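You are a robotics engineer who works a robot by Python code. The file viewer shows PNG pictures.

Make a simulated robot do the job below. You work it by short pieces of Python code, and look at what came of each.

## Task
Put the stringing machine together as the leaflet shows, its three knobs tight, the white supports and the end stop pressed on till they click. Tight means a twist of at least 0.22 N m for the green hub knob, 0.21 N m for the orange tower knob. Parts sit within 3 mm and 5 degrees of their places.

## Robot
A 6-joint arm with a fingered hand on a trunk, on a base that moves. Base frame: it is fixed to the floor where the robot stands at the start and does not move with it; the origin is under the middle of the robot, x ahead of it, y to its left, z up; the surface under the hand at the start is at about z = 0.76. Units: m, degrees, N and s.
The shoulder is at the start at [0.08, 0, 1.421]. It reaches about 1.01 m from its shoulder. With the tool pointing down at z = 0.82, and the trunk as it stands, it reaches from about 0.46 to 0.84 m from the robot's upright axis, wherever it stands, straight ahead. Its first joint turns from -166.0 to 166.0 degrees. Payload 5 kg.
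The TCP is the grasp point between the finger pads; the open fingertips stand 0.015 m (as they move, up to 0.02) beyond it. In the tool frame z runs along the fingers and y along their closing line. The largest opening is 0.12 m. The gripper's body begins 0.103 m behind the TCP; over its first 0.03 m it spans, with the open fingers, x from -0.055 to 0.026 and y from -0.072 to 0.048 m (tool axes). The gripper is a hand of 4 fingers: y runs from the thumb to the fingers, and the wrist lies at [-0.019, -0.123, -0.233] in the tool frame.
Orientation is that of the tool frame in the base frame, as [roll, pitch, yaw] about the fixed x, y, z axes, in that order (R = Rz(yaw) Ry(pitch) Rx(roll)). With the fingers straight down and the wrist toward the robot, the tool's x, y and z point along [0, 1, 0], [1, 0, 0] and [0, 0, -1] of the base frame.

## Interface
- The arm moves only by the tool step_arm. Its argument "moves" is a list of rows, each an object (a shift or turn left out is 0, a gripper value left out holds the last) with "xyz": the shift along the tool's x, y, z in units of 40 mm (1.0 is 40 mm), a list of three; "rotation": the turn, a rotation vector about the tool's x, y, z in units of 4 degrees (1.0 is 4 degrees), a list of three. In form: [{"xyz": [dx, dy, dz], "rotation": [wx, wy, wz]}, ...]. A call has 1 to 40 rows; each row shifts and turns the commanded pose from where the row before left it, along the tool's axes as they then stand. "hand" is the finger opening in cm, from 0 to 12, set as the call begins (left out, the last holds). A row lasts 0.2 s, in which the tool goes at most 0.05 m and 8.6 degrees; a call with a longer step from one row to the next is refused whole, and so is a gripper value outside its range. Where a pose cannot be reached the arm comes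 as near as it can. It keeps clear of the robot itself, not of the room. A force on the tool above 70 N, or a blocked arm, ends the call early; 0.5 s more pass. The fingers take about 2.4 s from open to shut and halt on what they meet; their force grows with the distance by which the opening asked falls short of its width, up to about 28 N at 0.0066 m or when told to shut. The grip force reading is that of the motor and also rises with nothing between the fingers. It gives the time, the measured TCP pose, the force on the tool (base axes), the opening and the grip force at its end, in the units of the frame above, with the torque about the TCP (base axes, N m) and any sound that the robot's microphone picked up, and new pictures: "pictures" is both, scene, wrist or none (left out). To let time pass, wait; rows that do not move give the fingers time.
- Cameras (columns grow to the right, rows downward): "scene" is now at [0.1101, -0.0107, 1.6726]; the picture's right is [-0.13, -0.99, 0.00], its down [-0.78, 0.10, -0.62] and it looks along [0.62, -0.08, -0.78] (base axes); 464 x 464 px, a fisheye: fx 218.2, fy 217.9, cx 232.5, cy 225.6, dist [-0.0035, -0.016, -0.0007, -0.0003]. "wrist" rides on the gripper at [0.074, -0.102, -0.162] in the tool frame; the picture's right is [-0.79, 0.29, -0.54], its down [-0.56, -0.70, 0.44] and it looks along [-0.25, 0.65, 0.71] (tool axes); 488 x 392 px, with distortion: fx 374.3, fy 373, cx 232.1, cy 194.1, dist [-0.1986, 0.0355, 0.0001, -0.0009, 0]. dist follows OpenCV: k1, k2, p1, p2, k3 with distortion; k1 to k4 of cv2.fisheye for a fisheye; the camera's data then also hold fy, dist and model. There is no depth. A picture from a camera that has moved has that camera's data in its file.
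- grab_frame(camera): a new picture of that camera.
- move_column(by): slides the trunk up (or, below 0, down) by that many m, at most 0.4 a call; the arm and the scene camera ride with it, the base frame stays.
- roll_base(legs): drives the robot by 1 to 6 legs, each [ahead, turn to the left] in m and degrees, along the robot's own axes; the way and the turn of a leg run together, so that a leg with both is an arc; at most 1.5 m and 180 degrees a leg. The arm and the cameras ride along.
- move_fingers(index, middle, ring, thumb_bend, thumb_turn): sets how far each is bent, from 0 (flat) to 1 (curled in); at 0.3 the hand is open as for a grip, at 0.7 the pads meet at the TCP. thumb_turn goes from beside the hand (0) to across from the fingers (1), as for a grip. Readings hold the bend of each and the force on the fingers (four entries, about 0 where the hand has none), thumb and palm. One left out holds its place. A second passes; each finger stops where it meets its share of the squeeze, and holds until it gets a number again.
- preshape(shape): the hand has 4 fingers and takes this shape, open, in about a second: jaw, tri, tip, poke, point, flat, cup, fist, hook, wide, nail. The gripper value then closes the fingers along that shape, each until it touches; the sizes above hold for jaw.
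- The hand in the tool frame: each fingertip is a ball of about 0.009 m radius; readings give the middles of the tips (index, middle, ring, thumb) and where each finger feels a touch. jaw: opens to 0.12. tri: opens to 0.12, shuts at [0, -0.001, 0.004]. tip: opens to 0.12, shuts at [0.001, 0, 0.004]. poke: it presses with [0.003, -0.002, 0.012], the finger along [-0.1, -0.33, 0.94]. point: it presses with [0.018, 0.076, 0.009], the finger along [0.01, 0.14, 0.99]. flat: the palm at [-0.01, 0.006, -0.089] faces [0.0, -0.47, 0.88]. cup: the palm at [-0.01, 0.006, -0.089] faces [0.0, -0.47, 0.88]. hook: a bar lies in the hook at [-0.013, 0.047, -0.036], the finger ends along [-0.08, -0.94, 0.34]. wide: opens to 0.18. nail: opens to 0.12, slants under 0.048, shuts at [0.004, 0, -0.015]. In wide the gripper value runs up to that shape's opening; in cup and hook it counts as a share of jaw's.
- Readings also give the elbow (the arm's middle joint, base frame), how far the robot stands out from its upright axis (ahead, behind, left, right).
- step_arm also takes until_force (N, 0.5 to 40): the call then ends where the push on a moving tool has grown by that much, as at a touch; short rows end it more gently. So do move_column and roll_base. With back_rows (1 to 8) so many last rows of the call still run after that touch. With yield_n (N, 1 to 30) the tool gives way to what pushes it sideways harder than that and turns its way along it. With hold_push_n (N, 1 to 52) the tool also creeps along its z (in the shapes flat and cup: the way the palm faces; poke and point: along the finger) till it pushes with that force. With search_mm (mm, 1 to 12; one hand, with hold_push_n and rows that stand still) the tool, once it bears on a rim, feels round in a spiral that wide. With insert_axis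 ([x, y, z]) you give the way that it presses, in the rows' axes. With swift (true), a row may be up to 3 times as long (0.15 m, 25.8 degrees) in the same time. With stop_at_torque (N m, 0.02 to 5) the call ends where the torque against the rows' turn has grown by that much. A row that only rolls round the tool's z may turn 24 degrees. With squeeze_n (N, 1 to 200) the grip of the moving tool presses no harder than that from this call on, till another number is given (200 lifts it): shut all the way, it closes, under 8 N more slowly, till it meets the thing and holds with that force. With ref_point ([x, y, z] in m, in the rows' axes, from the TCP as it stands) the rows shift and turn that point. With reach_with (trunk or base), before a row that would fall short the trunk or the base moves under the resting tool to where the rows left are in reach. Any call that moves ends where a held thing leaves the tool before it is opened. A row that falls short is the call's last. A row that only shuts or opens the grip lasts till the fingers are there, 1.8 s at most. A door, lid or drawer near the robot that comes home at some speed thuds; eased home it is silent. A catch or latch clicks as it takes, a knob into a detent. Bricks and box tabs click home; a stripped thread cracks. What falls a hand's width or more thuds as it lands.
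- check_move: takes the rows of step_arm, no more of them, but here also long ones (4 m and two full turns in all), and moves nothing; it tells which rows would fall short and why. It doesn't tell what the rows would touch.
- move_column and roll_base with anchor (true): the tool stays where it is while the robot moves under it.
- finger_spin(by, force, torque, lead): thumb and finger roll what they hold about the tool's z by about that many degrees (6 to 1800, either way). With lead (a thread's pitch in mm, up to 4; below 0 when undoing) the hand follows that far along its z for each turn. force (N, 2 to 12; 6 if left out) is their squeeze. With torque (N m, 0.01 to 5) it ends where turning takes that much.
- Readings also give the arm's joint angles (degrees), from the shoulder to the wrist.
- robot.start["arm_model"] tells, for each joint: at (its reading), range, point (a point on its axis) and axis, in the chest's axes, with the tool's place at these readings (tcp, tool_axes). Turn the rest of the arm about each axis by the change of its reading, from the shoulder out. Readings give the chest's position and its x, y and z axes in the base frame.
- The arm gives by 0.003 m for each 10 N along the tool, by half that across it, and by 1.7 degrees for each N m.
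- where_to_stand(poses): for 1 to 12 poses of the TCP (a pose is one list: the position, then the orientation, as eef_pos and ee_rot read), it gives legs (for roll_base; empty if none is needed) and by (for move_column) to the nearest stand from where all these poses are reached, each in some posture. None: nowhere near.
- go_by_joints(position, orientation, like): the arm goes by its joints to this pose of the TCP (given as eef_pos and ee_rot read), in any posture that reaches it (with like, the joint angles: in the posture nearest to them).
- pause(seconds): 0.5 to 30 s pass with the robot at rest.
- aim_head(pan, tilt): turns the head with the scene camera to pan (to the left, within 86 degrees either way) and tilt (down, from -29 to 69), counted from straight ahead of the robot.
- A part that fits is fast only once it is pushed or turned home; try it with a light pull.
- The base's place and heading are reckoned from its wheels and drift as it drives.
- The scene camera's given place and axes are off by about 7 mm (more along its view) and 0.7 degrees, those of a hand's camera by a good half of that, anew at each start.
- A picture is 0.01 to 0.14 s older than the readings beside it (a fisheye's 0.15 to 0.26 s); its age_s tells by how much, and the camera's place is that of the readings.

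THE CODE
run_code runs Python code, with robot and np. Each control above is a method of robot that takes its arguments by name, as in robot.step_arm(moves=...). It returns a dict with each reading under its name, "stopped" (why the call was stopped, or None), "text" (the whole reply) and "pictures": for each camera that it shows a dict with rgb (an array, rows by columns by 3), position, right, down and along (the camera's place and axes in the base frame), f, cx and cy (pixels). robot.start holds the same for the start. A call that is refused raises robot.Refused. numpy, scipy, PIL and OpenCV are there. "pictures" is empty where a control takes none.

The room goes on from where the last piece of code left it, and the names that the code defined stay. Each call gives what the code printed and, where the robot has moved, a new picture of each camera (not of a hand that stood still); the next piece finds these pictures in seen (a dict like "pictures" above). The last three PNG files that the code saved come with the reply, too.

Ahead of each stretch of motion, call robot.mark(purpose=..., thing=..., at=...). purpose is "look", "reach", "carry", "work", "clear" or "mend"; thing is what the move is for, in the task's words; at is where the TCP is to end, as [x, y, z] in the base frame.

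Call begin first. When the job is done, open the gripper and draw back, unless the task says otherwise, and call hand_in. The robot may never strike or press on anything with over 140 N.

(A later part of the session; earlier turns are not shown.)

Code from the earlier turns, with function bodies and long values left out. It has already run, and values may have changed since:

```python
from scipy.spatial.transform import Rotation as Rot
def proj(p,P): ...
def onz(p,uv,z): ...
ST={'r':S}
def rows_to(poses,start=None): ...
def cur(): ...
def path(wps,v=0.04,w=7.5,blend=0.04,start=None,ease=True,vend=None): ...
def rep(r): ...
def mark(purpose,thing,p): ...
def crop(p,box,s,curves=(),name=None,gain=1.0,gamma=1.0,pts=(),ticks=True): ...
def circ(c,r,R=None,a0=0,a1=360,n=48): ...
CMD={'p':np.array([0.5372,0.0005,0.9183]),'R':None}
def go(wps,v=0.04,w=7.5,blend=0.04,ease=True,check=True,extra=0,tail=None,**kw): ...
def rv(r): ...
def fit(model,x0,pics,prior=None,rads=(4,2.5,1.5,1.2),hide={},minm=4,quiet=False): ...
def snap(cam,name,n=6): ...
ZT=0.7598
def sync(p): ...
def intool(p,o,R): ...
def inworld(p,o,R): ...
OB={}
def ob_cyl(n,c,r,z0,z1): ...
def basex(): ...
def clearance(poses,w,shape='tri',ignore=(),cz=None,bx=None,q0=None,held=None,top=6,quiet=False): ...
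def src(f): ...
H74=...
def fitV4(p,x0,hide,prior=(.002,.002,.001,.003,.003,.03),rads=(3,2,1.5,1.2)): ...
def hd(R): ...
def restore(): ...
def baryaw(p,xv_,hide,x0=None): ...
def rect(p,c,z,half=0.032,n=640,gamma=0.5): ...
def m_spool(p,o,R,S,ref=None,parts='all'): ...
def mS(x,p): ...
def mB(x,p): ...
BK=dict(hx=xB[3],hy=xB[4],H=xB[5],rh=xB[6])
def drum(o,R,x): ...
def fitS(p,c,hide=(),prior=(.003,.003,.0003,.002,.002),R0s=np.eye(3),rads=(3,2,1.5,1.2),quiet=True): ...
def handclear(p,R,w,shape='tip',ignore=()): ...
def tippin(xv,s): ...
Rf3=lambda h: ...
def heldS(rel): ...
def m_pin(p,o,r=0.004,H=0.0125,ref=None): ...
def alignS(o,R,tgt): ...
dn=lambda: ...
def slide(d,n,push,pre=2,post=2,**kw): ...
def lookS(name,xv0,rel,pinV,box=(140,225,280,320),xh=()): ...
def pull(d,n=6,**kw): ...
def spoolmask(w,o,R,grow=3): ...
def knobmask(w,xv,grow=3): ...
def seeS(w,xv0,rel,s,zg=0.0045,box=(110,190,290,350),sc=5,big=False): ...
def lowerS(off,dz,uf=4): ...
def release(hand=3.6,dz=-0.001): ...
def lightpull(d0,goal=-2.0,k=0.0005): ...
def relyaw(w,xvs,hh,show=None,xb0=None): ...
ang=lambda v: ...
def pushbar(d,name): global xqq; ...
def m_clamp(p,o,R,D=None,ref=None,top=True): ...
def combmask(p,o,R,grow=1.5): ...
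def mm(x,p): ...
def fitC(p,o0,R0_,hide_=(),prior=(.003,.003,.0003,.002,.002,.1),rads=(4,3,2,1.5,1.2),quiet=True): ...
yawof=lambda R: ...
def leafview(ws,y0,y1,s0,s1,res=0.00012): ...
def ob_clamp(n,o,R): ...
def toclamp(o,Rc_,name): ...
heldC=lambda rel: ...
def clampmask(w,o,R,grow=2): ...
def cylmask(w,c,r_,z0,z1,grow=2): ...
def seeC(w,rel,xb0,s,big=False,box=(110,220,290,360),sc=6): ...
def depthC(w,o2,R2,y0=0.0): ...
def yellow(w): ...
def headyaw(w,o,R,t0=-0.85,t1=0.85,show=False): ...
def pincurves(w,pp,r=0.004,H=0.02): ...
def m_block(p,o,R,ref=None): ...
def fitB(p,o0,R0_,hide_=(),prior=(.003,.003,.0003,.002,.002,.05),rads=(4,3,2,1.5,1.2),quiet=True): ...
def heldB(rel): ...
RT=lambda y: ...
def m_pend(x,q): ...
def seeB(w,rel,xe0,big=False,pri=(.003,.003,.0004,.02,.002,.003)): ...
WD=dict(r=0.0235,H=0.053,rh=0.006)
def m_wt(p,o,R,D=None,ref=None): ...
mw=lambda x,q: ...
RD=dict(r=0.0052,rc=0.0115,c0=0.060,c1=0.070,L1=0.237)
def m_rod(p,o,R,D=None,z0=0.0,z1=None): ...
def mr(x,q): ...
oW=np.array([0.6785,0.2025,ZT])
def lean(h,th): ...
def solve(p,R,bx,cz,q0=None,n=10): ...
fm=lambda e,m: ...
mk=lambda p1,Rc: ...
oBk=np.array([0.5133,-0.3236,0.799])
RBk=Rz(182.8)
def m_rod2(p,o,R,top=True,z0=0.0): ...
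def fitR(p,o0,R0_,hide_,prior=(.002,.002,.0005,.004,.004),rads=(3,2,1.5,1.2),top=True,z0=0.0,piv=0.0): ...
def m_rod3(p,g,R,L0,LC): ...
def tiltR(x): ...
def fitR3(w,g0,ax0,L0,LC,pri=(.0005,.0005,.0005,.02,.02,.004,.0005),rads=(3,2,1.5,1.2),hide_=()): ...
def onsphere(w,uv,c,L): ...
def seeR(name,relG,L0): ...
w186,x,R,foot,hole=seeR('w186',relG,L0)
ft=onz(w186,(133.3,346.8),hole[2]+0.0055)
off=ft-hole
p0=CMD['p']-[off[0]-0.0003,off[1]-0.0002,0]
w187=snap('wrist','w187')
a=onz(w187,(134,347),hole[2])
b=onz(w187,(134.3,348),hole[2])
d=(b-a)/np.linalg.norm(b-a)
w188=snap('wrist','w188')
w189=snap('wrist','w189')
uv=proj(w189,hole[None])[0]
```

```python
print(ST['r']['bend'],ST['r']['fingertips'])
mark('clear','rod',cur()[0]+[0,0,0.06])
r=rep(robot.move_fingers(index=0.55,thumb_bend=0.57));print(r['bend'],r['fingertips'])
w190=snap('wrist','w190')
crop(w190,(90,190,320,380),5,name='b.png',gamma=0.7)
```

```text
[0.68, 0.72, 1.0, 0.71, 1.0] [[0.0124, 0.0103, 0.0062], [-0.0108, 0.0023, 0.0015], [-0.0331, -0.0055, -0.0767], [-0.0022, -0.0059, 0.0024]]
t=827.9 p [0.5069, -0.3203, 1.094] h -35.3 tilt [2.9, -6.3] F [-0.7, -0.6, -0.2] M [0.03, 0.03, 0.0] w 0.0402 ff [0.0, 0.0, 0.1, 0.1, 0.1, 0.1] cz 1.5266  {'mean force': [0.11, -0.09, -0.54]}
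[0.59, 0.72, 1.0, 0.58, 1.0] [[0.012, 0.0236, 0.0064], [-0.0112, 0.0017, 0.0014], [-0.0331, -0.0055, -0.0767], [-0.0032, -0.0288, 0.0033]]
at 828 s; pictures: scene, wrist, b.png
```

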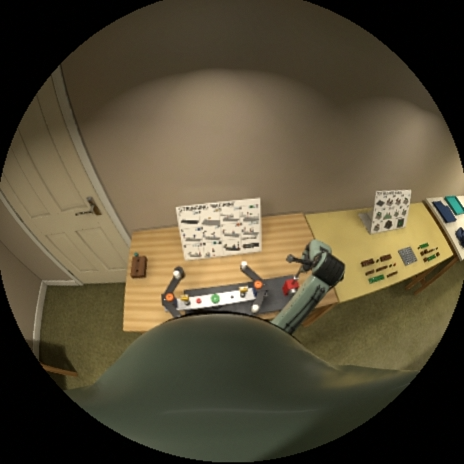

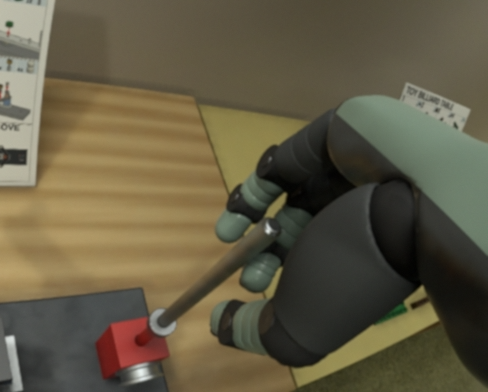

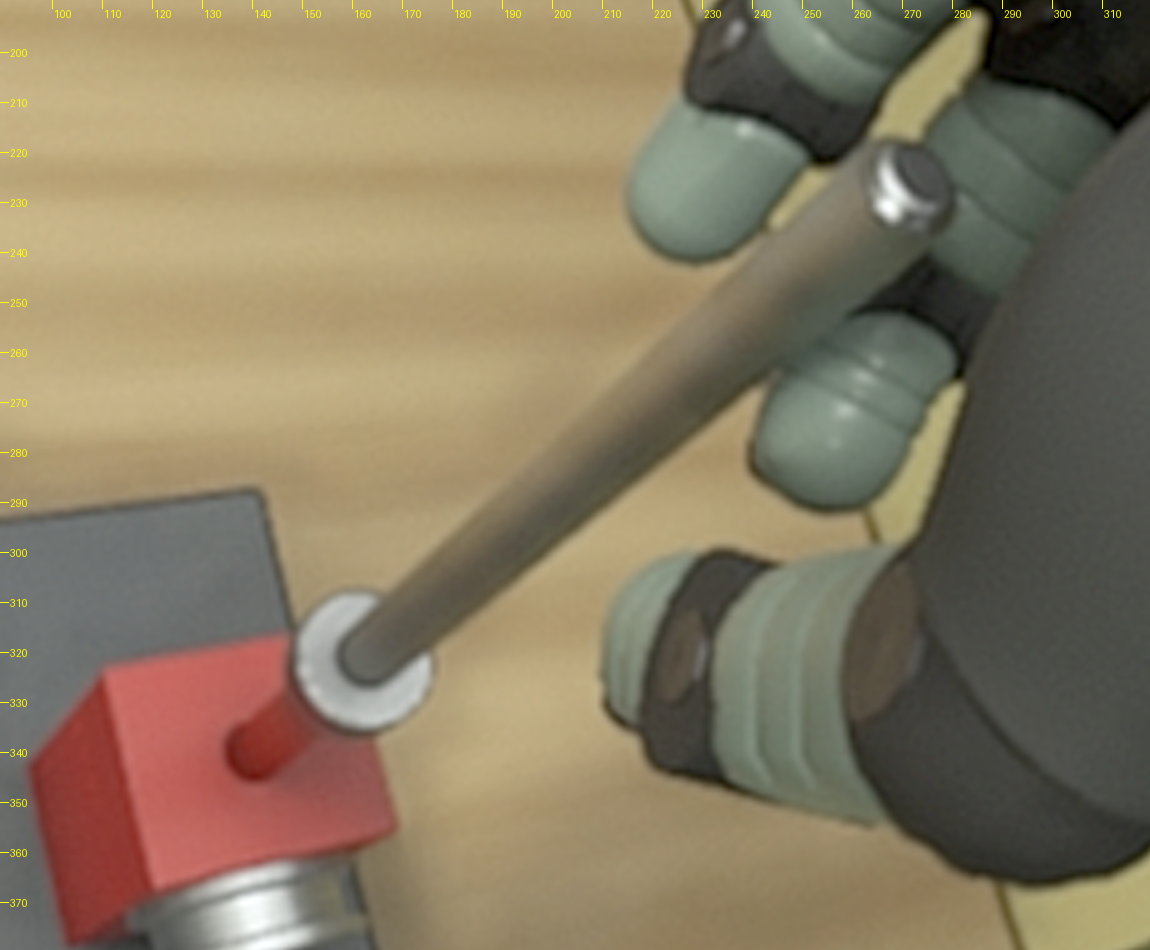

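```python
sync(w190)
HM=[[(205,392),(205,305),(230,294),(238,285),(238,262),(262,240),(284,235),(284,205),(250,222),(240,245),(210,240),(212,215),(236,180),(270,135),(335,100),(360,92),(395,97),(488,145),(488,392)]]
ob,Rb=fitB(w190,oBk,RBk,[[(133,333),(150,305),(180,310),(170,340),(145,348)]],prior=(.003,.003,.0003,.002,.002,.03));hole=ob+Rb[:,2]*BK['H'];print(hole)
oR4,RR4=fitR(w190,hole,np.eye(3),HM,prior=(.0004,.0004,.001,.03,.03),rads=(7,5,3,2,1.2),z0=0.005);top=oR4+RR4[:,2]*RD['L1'];print(oR4,RR4[:,2],top)
crop(w190,(90,190,320,380),5,curves=m_rod2(w190,oR4,RR4),name='b.png',gamma=0.7)
ob_cyl('rod',hole[:2],0.008,0.88,1.128);ob_cyl('collar',hole[:2],0.013,0.949,0.960)
pw=oW+[0,0,0.036];bx=basex()
for th in (25,28,32):
    for h in (25,30,35,40,45,50):
        R=lean(h,th);c=handclear(pw,R,0.068,'tri',ignore=['weight','table'])[:2]
        print(th,h,['%4d %s-%s'%(k[0]*1e3,k[1],k[2]) for k in c],[fm(*solve(pw,R,bx,cz_)[1:]) for cz_ in (1.44,1.48,1.526)])
for th in (25,28):
    for h in (-30,-45,-60,-75):
        print(th,h,[fm(*solve([0.513,-0.324,z],lean(h,th),bx,cz_)[1:]) for cz_,z in ((1.48,1.185),(1.526,1.185),(1.526,0.99))],[(round(k[0]*1e3),k[1],k[2]) for k in handclear(np.array([*hole[:2],0.996]),lean(h,th),0.048,'tri')[:3]])
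```

```text
[ 0.51308615 -0.32402818  0.88856644]
fit [-0.0001, -0.0001, -0.0018, 0.0056, 0.0139] sd(e-3) [0.09, 0.12, 0.58, 2.1, 1.24] n 171 med px 0.13
[ 0.51296172 -0.32414519  0.88675102] [ 0.01391971 -0.00561088  0.99988737] [ 0.51626069 -0.32547497  1.12372433]
25 25 ['   0 supLf-camera', '  24 VLp1-camera'] ['m55(j4)', 'm61(j4)', 'm47(j2)']
25 30 ['   3 supLf-camera', '  27 VLp1-camera'] ['m52(j4)', 'm57(j2)', 'm43(j2)']
25 35 ['   8 supLf-camera', '  31 VLp1-camera'] ['m49(j4)', 'm53(j2)', 'm37(j2)']
25 40 ['  14 supLf-camera', '  35 VLp1-camera'] ['m47(j4)', 'm49(j2)', 'm29(j2)']
25 45 ['  21 supLf-camera', '  41 VLp1-camera'] ['m44(j4)', 'm44(j2)', 'm13(j2)']
25 50 ['  28 supLf-camera', '  42 leaflet-curled'] ['m42(j4)', 'm37(j2)', '  --   ']
28 25 ['   3 supLf-camera', '  27 VLp1-camera'] ['m54(j4)', 'm58(j2)', 'm44(j2)']
28 30 ['   8 supLf-camera', '  31 VLp1-camera'] ['m51(j4)', 'm54(j2)', 'm38(j2)']
28 35 ['  15 supLf-camera', '  35 VLp1-camera'] ['m48(j4)', 'm50(j2)', 'm31(j2)']
28 40 ['  22 supLf-camera', '  39 leaflet-curled'] ['m46(j4)', 'm45(j2)', 'm18(j2)']
28 45 ['  29 supLf-camera', '  39 leaflet-curled'] ['m43(j4)', 'm38(j2)', '  --   ']
28 50 ['  36 supLf-camera', '  39 leaflet-curled'] ['m42(j4)', 'm30(j2)', '  --   ']
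32 25 ['  11 supLf-camera', '  32 VLp1-camera'] ['m53(j4)', 'm54(j2)', 'm38(j2)']
32 30 ['  17 supLf-camera', '  37 VLp1-camera'] ['m50(j4)', 'm50(j2)', 'm30(j2)']
32 35 ['  24 supLf-camera', '  38 leaflet-curled'] ['m47(j4)', 'm44(j2)', 'm15(j2)']
32 40 ['  32 supLf-camera', '  36 leaflet-curled'] ['m45(j4)', 'm37(j2)', '  --   ']
32 45 ['  36 leaflet-curled', '  39 supLf-camera'] ['m43(j4)', 'm28(j2)', '  --   ']
32 50 ['  33 leaflet-palm', '  47 supLf-camera'] ['m39(j2)', '  --   ', '  --   ']
25 -30 ['m 0(j4)', 'm 6(j4)', 'm31(j4)'] [(14, 'rod', 'palm'), (25, 'collar', 'finger'), (89, 'block', 'finger')]
25 -45 ['m 3(j4)', 'm10(j4)', 'm39(j2)'] [(14, 'rod', 'palm'), (25, 'collar', 'finger'), (89, 'block', 'finger')]
25 -60 ['m 4(j4)', 'm13(j4)', 'm34(j2)'] [(14, 'rod', 'palm'), (25, 'collar', 'finger'), (89, 'block', 'finger')]
25 -75 ['m 4(j4)', 'm11(j2)', 'm32(j2)'] [(14, 'rod', 'palm'), (25, 'collar', 'finger'), (89, 'block', 'finger')]
28 -30 ['m 1(j4)', 'm 7(j4)', 'm31(j4)'] [(14, 'rod', 'thumb'), (25, 'collar', 'finger'), (88, 'block', 'finger')]
28 -45 ['m 4(j4)', 'm11(j4)', 'm40(j4)'] [(14, 'rod', 'thumb'), (25, 'collar', 'finger'), (88, 'block', 'finger')]
28 -60 ['m 6(j4)', 'm14(j2)', 'm35(j2)'] [(14, 'rod', 'thumb'), (25, 'collar', 'finger'), (89, 'block', 'finger')]
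28 -75 ['m 7(j4)', 'm10(j2)', 'm32(j2)'] [(14, 'rod', 'thumb'), (25, 'collar', 'finger'), (89, 'block', 'finger')]
at 828 s; pictures: b.png
```

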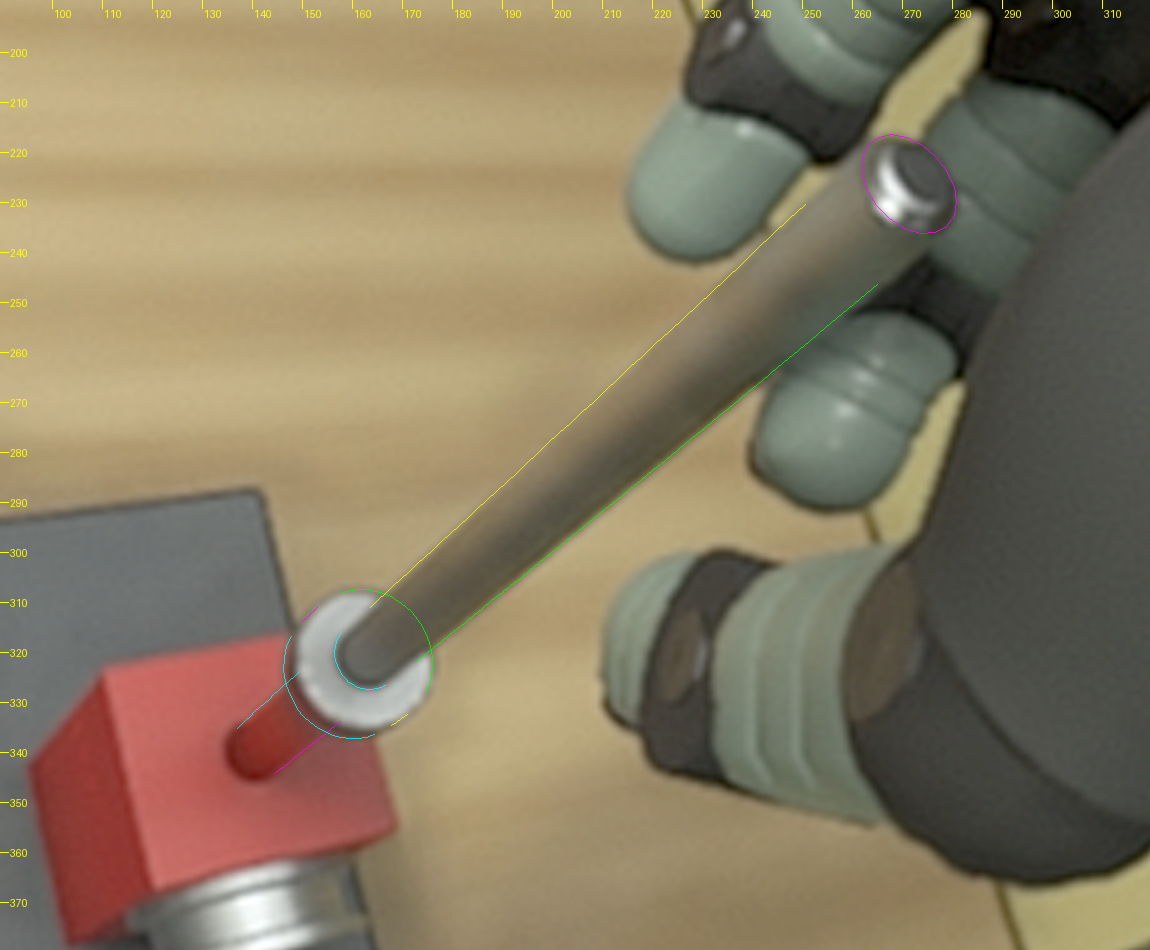

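```python
topR=top.copy();holeR=hole.copy()
RgW=lean(38,28);GW=np.array([0.0,-0.0005,0.004])
pgW=oW+[0,0,0.0325]-RgW@GW
p0=CMD['p']+CMD['R']@[-0.004,0,0];Rc=CMD['R'].copy()
mk=lambda p0,Rc:[(p0+[0,0,0.065],Rc),(np.array([0.64,-0.2,1.13]),lean(-15,8)),(np.array([0.69,0.08,1.03]),lean(25,22)),(pgW+[0,-0.005,0.12],RgW),(pgW+[0,0,0.065],RgW)]
ps=path(mk(p0,Rc),0.045,7.5,0.03,start=(p0,Rc));print(len(ps))
_,e,b=clearance(ps+[(pgW+[0,0,0.03],RgW),(pgW,RgW)],0.068,'tri',ignore=['weight','table'])
c=robot.check_move(moves=rows_to(ps+[(pgW,RgW)],(CMD['p'],CMD['R'])));print(c['text'])
if min(v[0] for v in b.values())>0.008 and e<5e-4 and c['text'].startswith('every'):
    r=rep(robot.step_arm(moves=[{'xyz':[-0.002/0.04,0,0]}]*2+[{'xyz':[0,0,0]}]*3,hand=6.8));CMD['p']=p0
    print(r['fingertips'])
    w191=snap('wrist','w191')
    assert r['fingertips'][1][1]>0.025
    mark('reach','weight',pgW)
    r=go(mk(p0,Rc),0.045,7.5,0.03,extra=1)
    w192=snap('wrist','w192');sync(w192)
    crop(w192,(110,180,330,392),5,curves=m_wt(w192,oW,np.eye(3)),name='a.png',gamma=0.7)
    crop(w191,(90,190,320,380),5,curves=m_rod2(w191,oR4,RR4),name='b.png',gamma=0.7)
```

```text
20
ik err 0.0000 elbow x 0.14 q [-3.0, 33.0, 25.0, 56.0, -52.0, -59.0] min margin 12 step 18 | rod-finger 19mm@0, supLf-camera 21mm@21, VLw1-thumb 27mm@17, leaflet-curled 39mm@21, VLp1-thumb 39mm@17, plate-thumb 53mm@21
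every row is in reach
fingertips at the last pose, as now bent (base frame): [[1.019, 0.21, 0.797], [1.002, 0.182, 0.79], [1.006, 0.127, 0.849], [0.97, 0.184, 0.792]]
t=829.0 p [0.5046, -0.3226, 1.0933] h -35.3 tilt [2.9, -6.3] F [1.1, 0.5, -0.5] M [0.01, -0.0, 0.03] w 0.0649 ff [0.1, 0.0, 0.0, 0.1, 0.0, 0.1] cz 1.5266  {'mean force': [0.18, -0.3, 0.28], "joints allow a turn about the tool's z of": [70.0, -70.0]}
[[0.0106, 0.0422, 0.005], [-0.0112, 0.0425, 0.0052], [-0.0332, -0.0092, -0.0661], [0.0003, -0.0448, 0.0046]]
t=833.5 p [0.6801, 0.2035, 0.8645] h 38.5 tilt [22.0, 17.4] F [0.0, -0.3, 0.2] M [-0.02, 0.01, 0.02] w 0.065 ff [0.0, 0.0, 0.1, 0.0, 0.0, 0.1] cz 1.5266  {"joints allow a turn about the tool's z of": [120.0, -20.0]}
   read-cmd mm [0.0, 2.2, 3.7] deg [0.13, -0.01, 0.52]
at 833 s; pictures: scene, wrist, a.png, b.png
```

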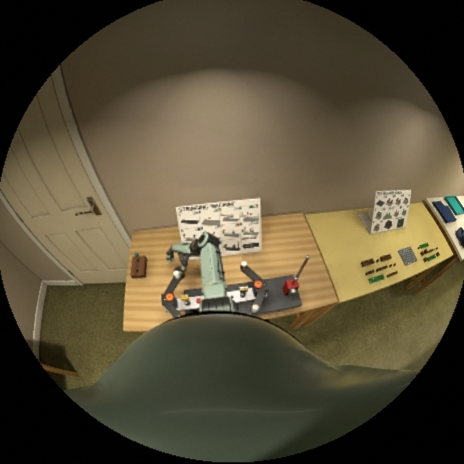

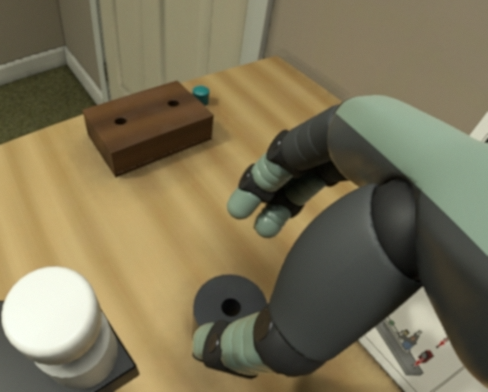

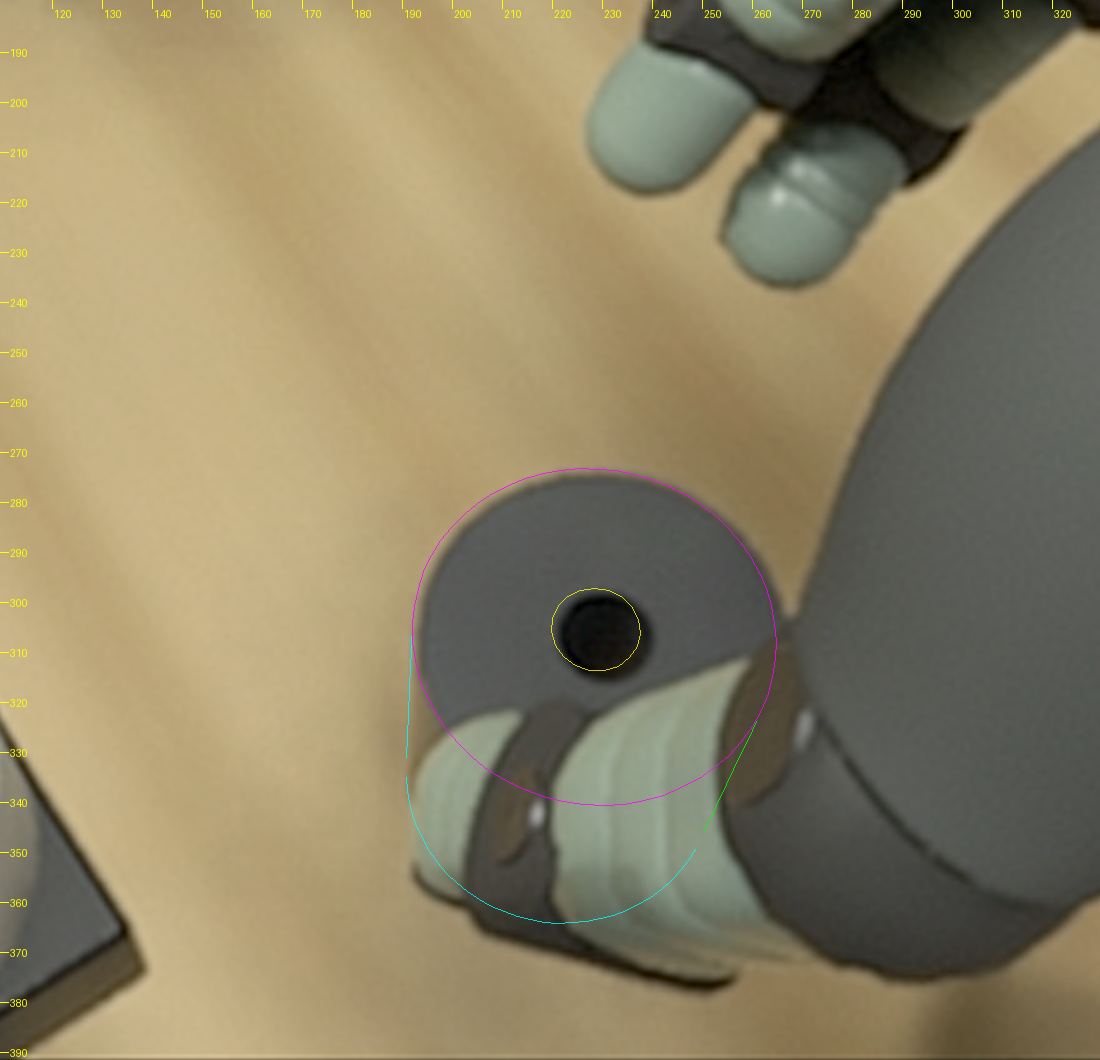

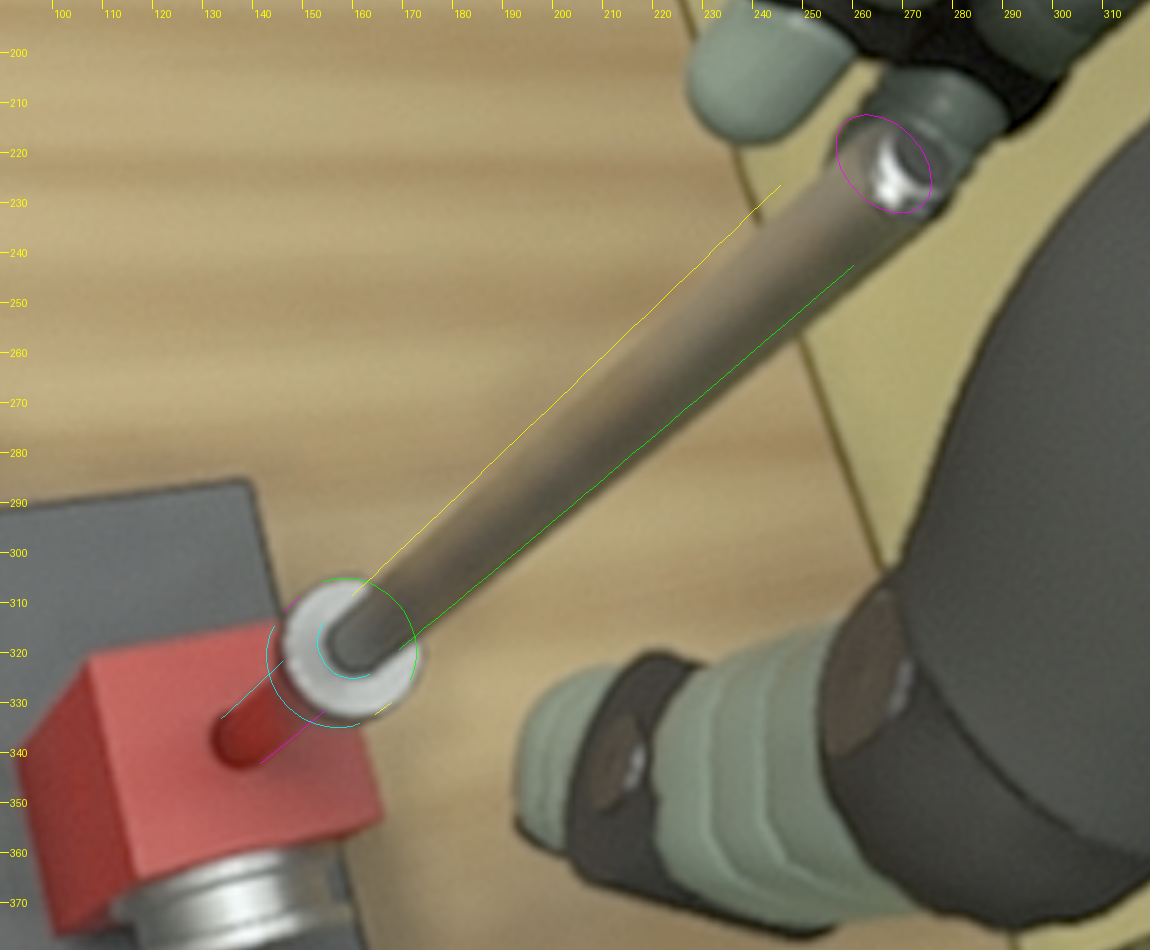

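```python
ob,Rb=fitB(w191,oBk,RBk,[[(130,330),(147,302),(178,307),(168,338),(143,346)]],prior=(.003,.003,.0003,.002,.002,.03));h_=ob+Rb[:,2]*BK['H']
o_,R_=fitR(w191,h_+[0,0,-0.001],np.eye(3),[H74],prior=(.0004,.0004,.001,.03,.03),rads=(7,5,3,2,1.2),z0=0.005);print('rod',h_,o_,R_[:,2],o_+R_[:,2]*RD['L1'])
oR4,RR4=o_,R_;topR=o_+R_[:,2]*RD['L1']
HW68=[[(188,392),(188,335),(205,318),(228,318),(260,308),(268,298),(280,250),(254,238),(226,218),(226,190),(238,165),(270,130),(335,100),(360,92),(395,97),(488,145),(488,392)]]
def fitW(p,o0,R0_,hide_,prior=(.003,.003,.0004,.002,.002),rads=(4,3,2,1.5,1.2),piv=0.0):
    o0=np.array(o0,float);c0=o0+R0_@[0,0,piv]
    def ps(x):
        R=Rot.from_rotvec([x[3],x[4],0]).as_matrix()@R0_;return c0+x[:3]-R@[0,0,piv],R
    x=fit(lambda x,q:m_wt(q,*ps(x),ref=(o0,R0_)),np.zeros(5),[p],prior=prior,hide={p['name']:list(hide_)},rads=rads,minm=1.5,quiet=False)
    return ps(x)
oW2,_=fitW(w192,oW,np.eye(3),HW68);print(oW2)
st=onz(w192,(53,314),0.9595);pgW=oW2+[0,0,0.0325]-RgW@GW;pgW[2]=ZT+0.0325-(RgW@GW)[2]
cam=pgW+RgW@[0.074,-0.102,-0.162];print('support',st,'camera at grip',cam,np.linalg.norm((cam-st)[:2]))
r=go([(pgW+[0,0,0.035],RgW),(pgW,RgW)],v=0.015,blend=0.008,extra=1,until_force=4)
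w193=snap('wrist','w193');sync(w193)
oW3,_=fitW(w193,oW2,np.eye(3),HW68);gt=intool(w193,oW3+[0,0,0.0325],np.eye(3))[0];print(oW3,(gt*1e3).round(1))
crop(w193,(130,160,350,372),5,curves=m_wt(w193,oW3,np.eye(3)),name='a.png',gamma=0.7)
```

```text
fit [-0.0002, -0.0004, -0.002, 0.0214, 0.011] sd(e-3) [0.18, 0.31, 0.65, 4.4, 2.37] n 165 med px 0.11
rod [ 0.51358529 -0.32407616  0.88863045] [ 0.51334666 -0.324481    0.88562157] [ 0.01096835 -0.02137384  0.99971139] [ 0.51594616 -0.32954659  1.12255317]
fit [0.0, -0.0013, 0.0011, 0.0008, -0.0004] sd(e-3) [0.15, 0.18, 0.36, 1.91, 1.83] n 69 med px 0.18
[0.67852504 0.20120419 0.76087783]
support [0.59294872 0.17743974 0.9595    ] camera at grip [0.60629569 0.12879021 0.9736102 ] 0.05044718231731131
t=836.8 p [0.6798, 0.2016, 0.7941] h 37.8 tilt [22.3, 17.2] F [0.4, 0.2, 0.2] M [-0.01, -0.0, 0.0] w 0.065 ff [0.0, 0.0, 0.1, 0.0, 0.0, 0.0] cz 1.5266  {"joints allow a turn about the tool's z of": [100.0, 0.0]}
   read-cmd mm [-0.3, 1.6, -1.7] deg [0.13, -0.01, -0.18]
fit [-0.0001, -0.0008, 0.0009, 0.0017, -0.0044] sd(e-3) [0.13, 0.2, 0.32, 1.83, 1.34] n 72 med px 0.20
[0.67845281 0.2003819  0.76173751] [-0.7 -1.   0.2]
at 837 s; pictures: scene, wrist, a.png
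```

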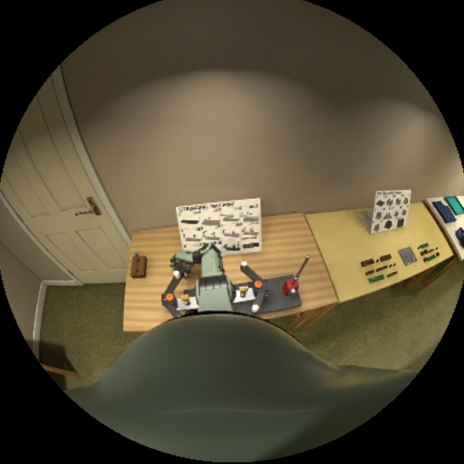

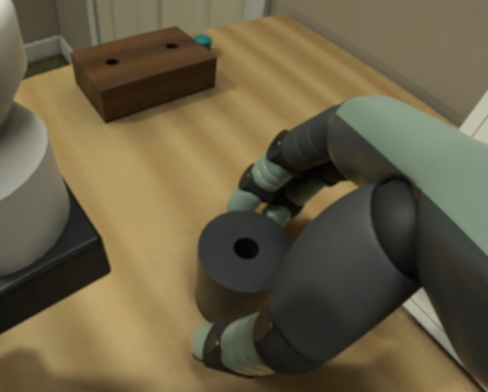

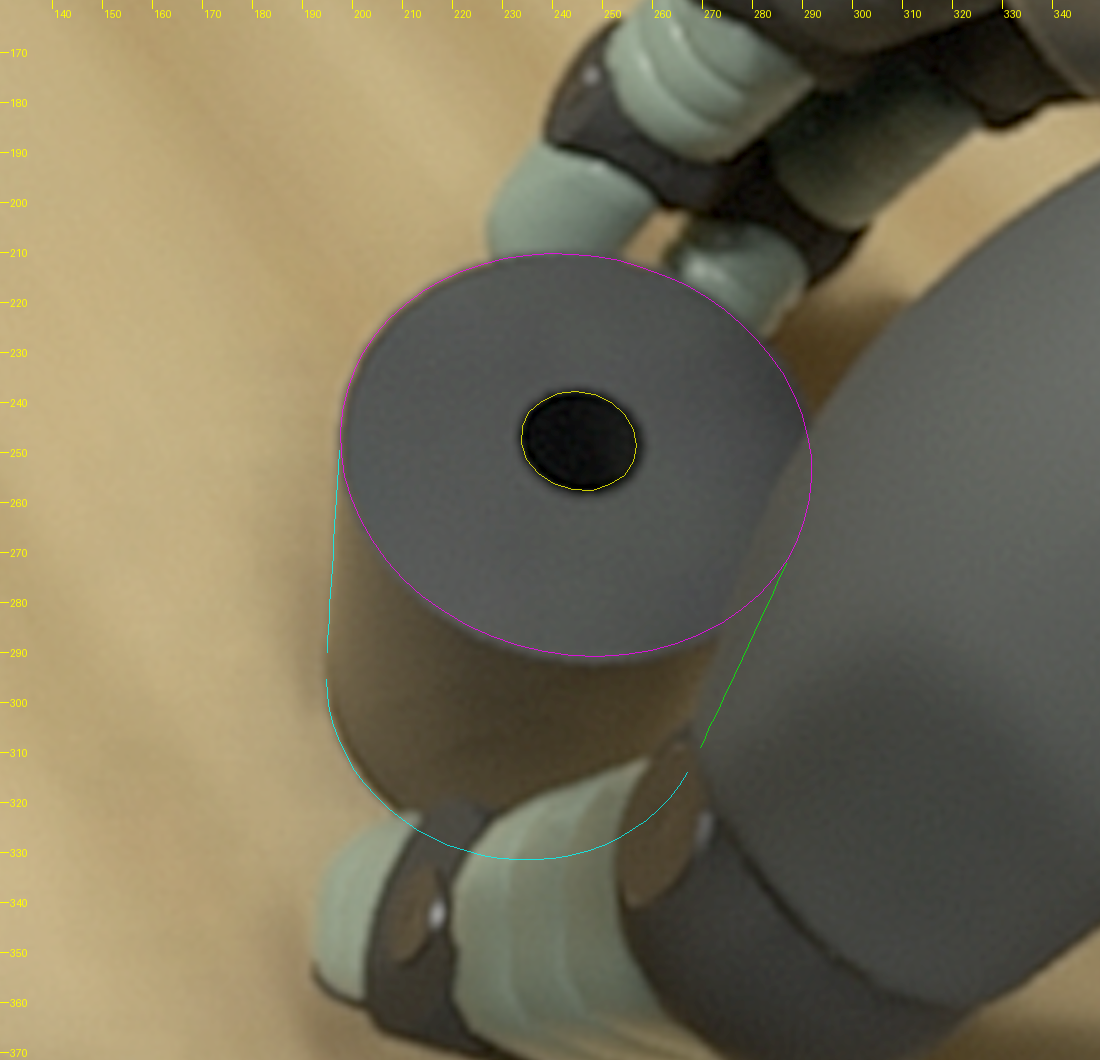

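```python
o0=np.array([0.679,0.202,ZT])
xw=fit(mw,[0.679,0.2015,0.0243,0.0555,0.006],[w192,w193],prior=[.002,.002,.001,.002,.001],rads=(3,2,1.2),minm=1.5,hide={'w192':HW68,'w193':HW68})
WD.update(r=xw[2],H=xw[3],rh=xw[4])
oW3,_=fitW(w193,[xw[0],xw[1],ZT],np.eye(3),HW68,prior=(.003,.003,.0002,.002,.002));gt=intool(w193,oW3+[0,0,0.031],np.eye(3))[0];print(oW3,(gt*1e3).round(1))
d=RgW@(gt-GW);d[2]=0;print(d*1e3)
assert np.abs(d).max()<0.003
r=rep(robot.step_arm(moves=[{'xyz':(CMD['R'].T@d/0.04).tolist()}]+[{'xyz':[0,0,0]}]*6,hand=0,squeeze_n=27));CMD['p']=CMD['p']+d
assert r['finger forces'][4]>15
mark('carry','weight',[0.513,-0.324,0.996])
r=go([(CMD['p']+[0,0,0.016],CMD['R'])],v=0.005,extra=3)
w194=snap('wrist','w194');sync(w194)
HW48=[[(192,392),(192,325),(206,306),(240,300),(262,294),(270,280),(284,250),(292,235),(262,205),(222,205),(222,185),(238,165),(270,130),(335,100),(360,92),(395,97),(488,145),(488,392)]]
o1,R1=inworld(w194,*intool(w193,oW3-d,np.eye(3)))
o2,R2=fitW(w194,o1,R1,HW48,prior=(.003,.003,.001,.05,.05),rads=(5,3,2,1.5,1.2),piv=0.031);relW=intool(w194,o2,R2)
print(o2,R2[:,2],(intool(w194,o2+R2[:,2]*0.031,R2)[0]*1e3).round(1),r['fingertips'])
crop(w194,(130,160,350,372),5,curves=m_wt(w194,o2,R2)+[np.array(HW48[0],float)],name='a.png',gamma=0.7)
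```

```text
fit [0.6787, 0.2006, 0.0244, 0.0566, 0.0063] sd(e-3) [0.14, 0.15, 0.05, 0.36, 0.04] n 143 med px 0.22
fit [0.0004, -0.0001, 0.0002, 0.0011, -0.0039] sd(e-3) [0.1, 0.14, 0.18, 1.81, 1.38] n 74 med px 0.15
[0.67910117 0.20052444 0.75999811] [-2.5 -0.4  2.9]
[ 1.74007212 -2.03865834  0.        ]
t=839.3 p [0.6797, 0.1987, 0.7929] h 37.8 tilt [22.3, 17.2] F [-1.0, 1.1, 0.3] M [0.03, 0.0, 0.03] w 0.0393 ff [12.6, 13.0, 0.0, 0.0, 24.9, 0.0] cz 1.5265  {'mean force': [0.24, 0.97, -0.02], 'touch': [[0.0095, 0.0246, 0.0033], [-0.0101, 0.024, 0.0054], None, [-0.001, -0.0231, 0.0027]], "joints allow a turn about the tool's z of": [100.0, 0.0]}
t=841.4 p [0.6809, 0.1985, 0.81] h 37.8 tilt [22.3, 17.2] F [-0.9, 0.4, -8.2] M [0.01, 0.0, -0.02] w 0.0384 ff [12.2, 13.2, 0.1, 0.0, 24.6, 0.1] cz 1.5266  {'mean force': [0.14, 0.32, -7.73], 'touch': [[0.009, 0.0238, 0.0024], [-0.0097, 0.0237, 0.0056], None, [-0.0026, -0.0232, 0.0031]], "joints allow a turn about the tool's z of": [110.0, 0.0]}
   read-cmd mm [0.2, -0.9, -0.8] deg [0.01, -0.06, -0.03]
fit [0.0002, -0.0007, 0.0004, 0.0152, -0.0177] sd(e-3) [0.14, 0.22, 0.28, 4.32, 1.95] n 90 med px 0.11
[0.6793995  0.20006603 0.77559247] [-0.01749015 -0.01595936  0.99971966] [-0.5 -0.8  3.6] [[0.0107, 0.0288, 0.0051], [-0.0106, 0.0298, 0.0052], [-0.0332, -0.0049, -0.0761], [-0.0009, -0.0299, 0.003]]
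at 841 s; pictures: scene, wrist, a.png
```

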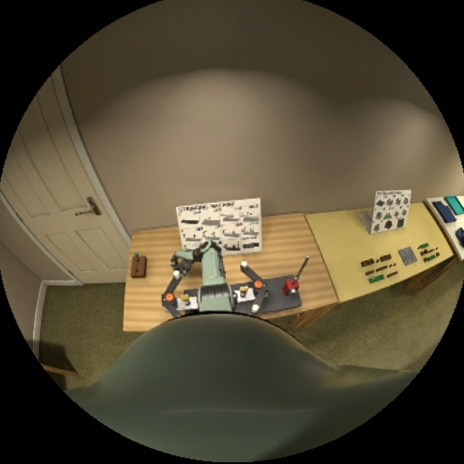

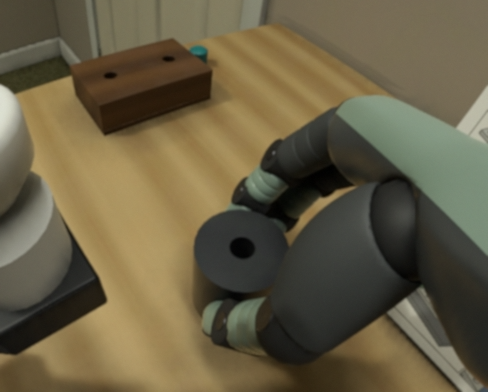

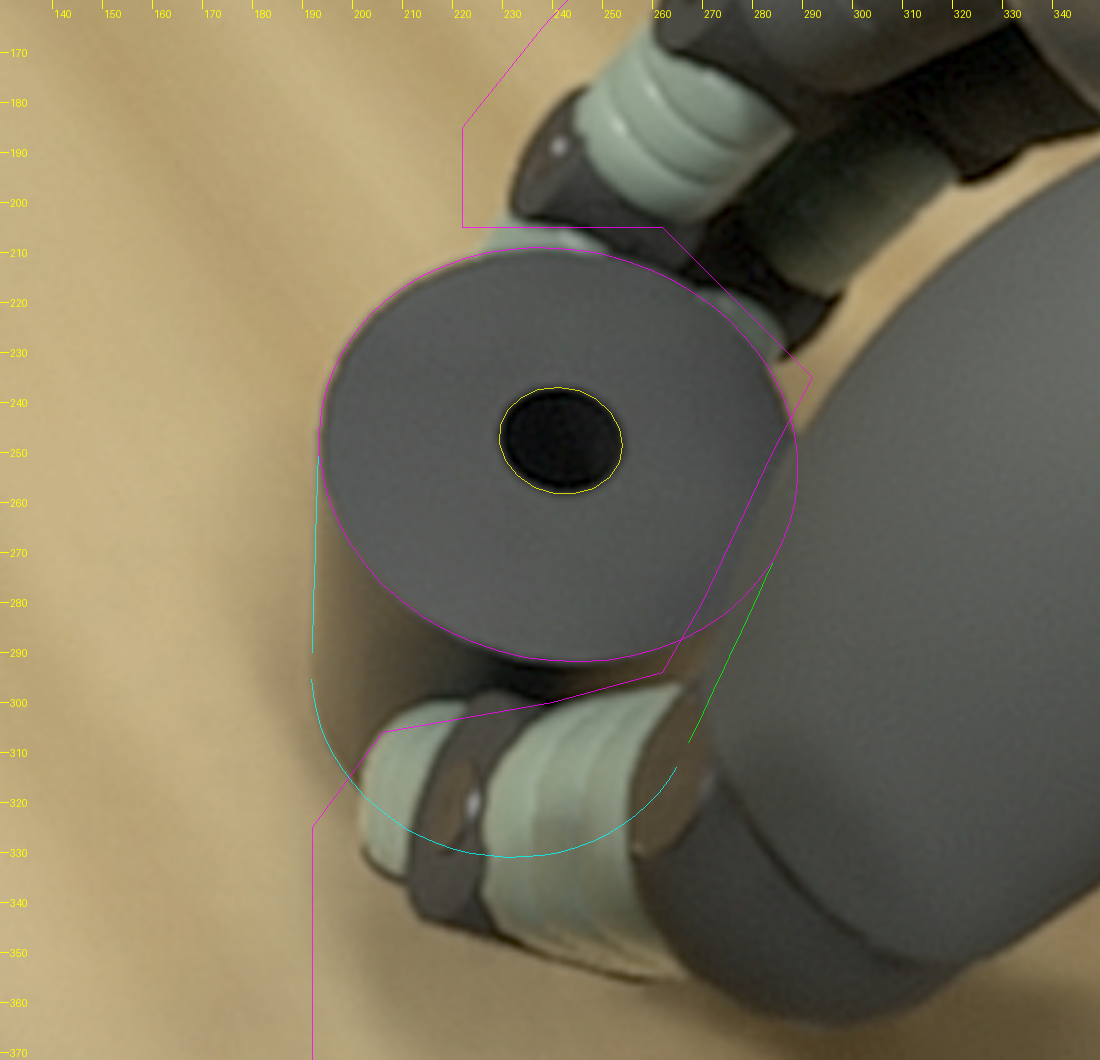

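```python
import inspect
import os, glob
print(sorted(glob.glob('*.png'),key=os.path.getmtime)[-12:], os.getcwd())
print([f for f in glob.glob('*.png') if 'leaf' in f.lower() or 'lf' in f.lower()])
s195=snap('scene','s195',4)
crop(s195,(0,0,464,464),2.2,name='a.png',ticks=False)
crop(w194,(0,0,488,392),2,name='b.png',ticks=False)
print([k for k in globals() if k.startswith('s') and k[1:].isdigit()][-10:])
```

```text
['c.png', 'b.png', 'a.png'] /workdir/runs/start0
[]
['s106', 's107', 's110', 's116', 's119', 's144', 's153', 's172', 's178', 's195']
at 841 s; pictures: a.png, b.png
```

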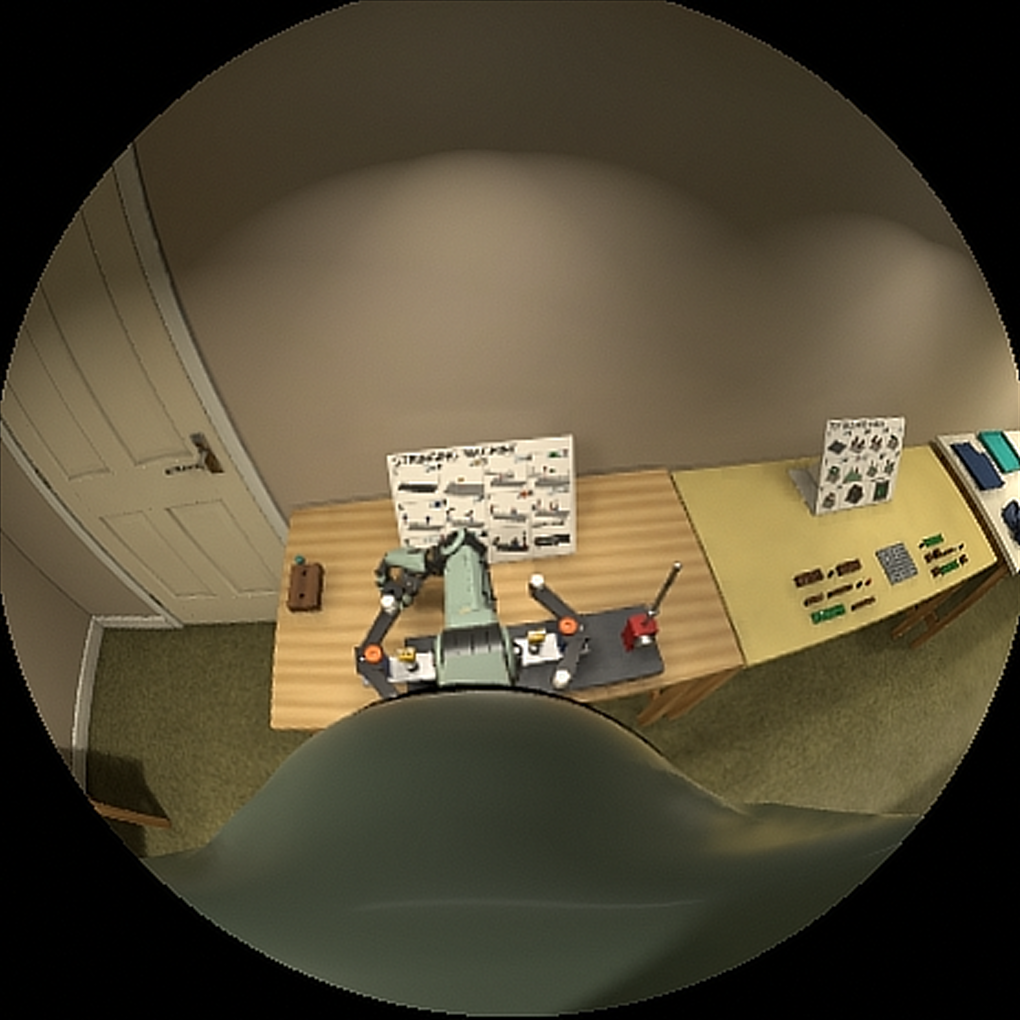

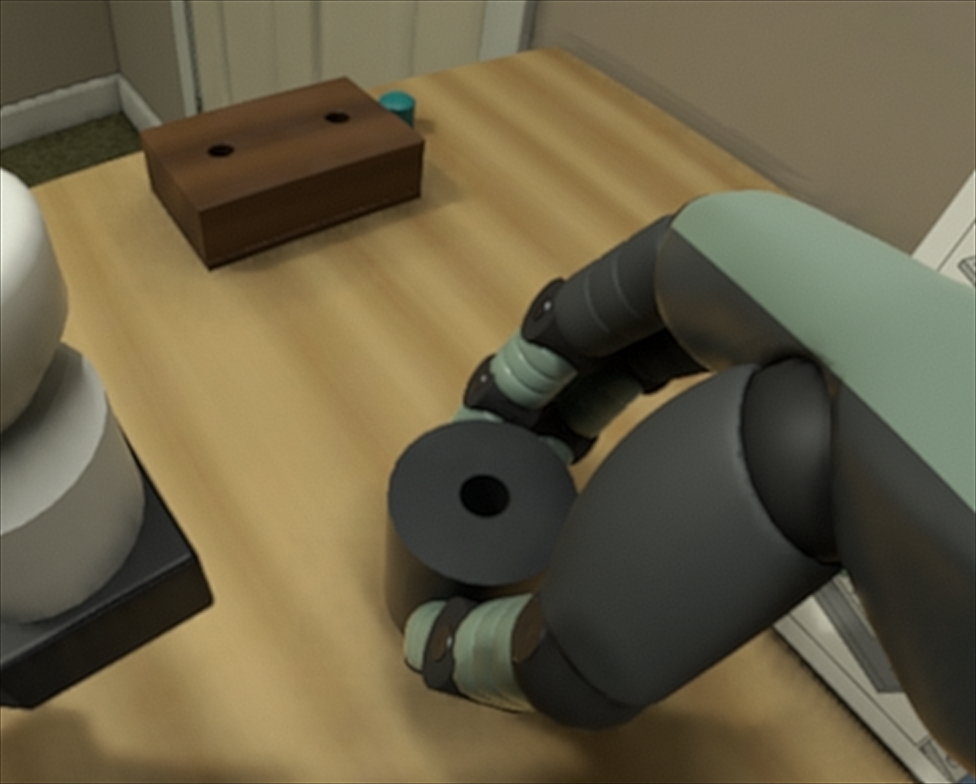

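```python
sync(w194)
OB.pop('weight',None)
G=np.vstack([circ(np.array([0,0,z]),WD['r']-0.003,np.eye(3),n=12) for z in (0.003,0.028,WD['H']-0.003)])
heldW=(relW[0]+G@relW[1].T,np.full(len(G),0.003))
p0,Rc=CMD['p'].copy(),CMD['R'].copy()
print(p0,hd(Rc),topR,holeR)
def wpose(o,h):
    R=lean(h,28);a=R@relW[1][:,2];ax=np.cross(a,[0,0,1.]);s=np.linalg.norm(ax);R=rv(ax/s*np.arcsin(s))@R
    return np.array(o)-R@relW[0],R
for h in(-45,-55,-65):
    pa,Ra=wpose([0.514,-0.325,1.127+0.02],h)
    xw=Ra[:,0].copy();xw[2]=0;xw/=np.linalg.norm(xw)
    print(h,'tool x in W',xw.round(2))
    pl=pa+0.03*xw
    wps=[(p0+[0,0,0.11],Rc),(np.array([0.68,0.12,1.08]),lean(25,28)),(np.array([0.63,-0.15,1.18]),lean(-25,28)),(pl,Ra)]
    ps=path(wps,0.04,7.5,0.05,start=(p0,Rc));print(len(ps))
    q,_,_=clearance(ps,0.04,held=heldW)
    ps2=[(pa+[0,0,-d],Ra) for d in np.linspace(0,0.19,12)]
    clearance(ps2,0.04,q0=q)
    clearance(ps2[-1:],0.08,q0=q)
```

```text
[0.68025537 0.19909497 0.80995057] 37.88361016775031 [ 0.51594616 -0.32954659  1.12255317] [ 0.51308615 -0.32402818  0.88856644]
-45 tool x in W [0.72 0.7  0.  ]
22
ik err 0.0000 elbow x 0.16 q [55.0, 14.0, 127.0, 29.0, -103.0, 17.0] min margin 12 step 12 | rod-HELD 19mm@21, table-HELD 32mm@0, VLw1-thumb 33mm@2, supLf-camera 43mm@0, VLp1-thumb 48mm@3, leaflet-curled 54mm@0
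ik err 0.0000 elbow x 0.11 q [59.0, 2.0, 106.0, 31.0, -77.0, -3.0] min margin 10 step 3 | rod-thumb 8mm@3, collar-finger 20mm@11, block-finger 83mm@11, drum-finger 99mm@11, VRc-thumb 111mm@11, towerR-thumb 118mm@11
ik err 0.0000 elbow x 0.11 q [59.0, 2.0, 106.0, 31.0, -77.0, -3.0] min margin 38 step 0 | rod-palm 22mm@0, collar-thumb 34mm@0, block-finger 85mm@0, VRc-thumb 100mm@0, drum-thumb 100mm@0, towerR-thumb 108mm@0
-55 tool x in W [0.83 0.56 0.  ]
22
ik err 0.0000 elbow x 0.16 q [52.0, 12.0, 130.0, 20.0, -101.0, 25.0] min margin 14 step 12 | rod-HELD 19mm@21, table-HELD 32mm@0, VLw1-thumb 33mm@2, supLf-camera 43mm@0, VLp1-thumb 48mm@3, leaflet-curled 54mm@0
ik err 0.0000 elbow x 0.10 q [57.0, -2.0, 110.0, 24.0, -72.0, 8.0] min margin 13 step 3 | rod-thumb 8mm@3, collar-finger 19mm@11, block-finger 83mm@11, drum-finger 98mm@11, VRc-thumb 108mm@11, towerR-thumb 116mm@11
ik err 0.0000 elbow x 0.10 q [57.0, -2.0, 110.0, 24.0, -72.0, 8.0] min margin 37 step 0 | rod-palm 21mm@0, collar-thumb 34mm@0, block-finger 85mm@0, VRc-thumb 95mm@0, drum-thumb 101mm@0, towerR-thumb 104mm@0
-65 tool x in W [0.91 0.41 0.  ]
22
ik err 0.0000 elbow x 0.16 q [48.0, 11.0, 132.0, 11.0, -100.0, 33.0] min margin 14 step 13 | rod-HELD 19mm@21, VLw1-thumb 33mm@2, table-HELD 33mm@0, supLf-camera 44mm@0, VLp1-thumb 48mm@3, leaflet-curled 54mm@0
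ik err 0.0000 elbow x 0.08 q [53.0, -4.0, 113.0, 15.0, -67.0, 21.0] min margin 14 step 3 | rod-thumb 8mm@3, collar-finger 19mm@11, block-finger 83mm@11, drum-finger 97mm@11, VRc-thumb 107mm@11, towerR-thumb 114mm@11
ik err 0.0000 elbow x 0.08 q [53.0, -4.0, 113.0, 15.0, -67.0, 21.0] min margin 34 step 0 | rod-palm 21mm@0, collar-thumb 34mm@0, block-finger 86mm@0, VRc-thumb 92mm@0, towerR-thumb 101mm@0, drum-finger 101mm@0
at 841 s; pictures: none, as the robot has not moved
```

```python
pa,Ra=wpose([0.514,-0.325,1.127+0.02],-55)
xw=Ra[:,0].copy();xw[2]=0;xw/=np.linalg.norm(xw);yw=np.cross([0,0,1],xw)*np.sign(np.cross([0,0,1],xw)@Ra[:,1])
cv=[]
t_,Rt_=CMD['p'],CMD['R']
for off in (0*xw,-0.03*xw,0.03*xw,-0.025*xw+0.02*yw):
    P=np.array([[0.514,-0.325,z] for z in np.linspace(0.89,1.127,20)])
    Pt=(P-(pa+off))@Ra
    cv.append(t_+Pt@Rt_.T)
crop(w194,(0,0,488,392),2,curves=cv,name='a.png')
```

```text
at 841 s; pictures: a.png
```

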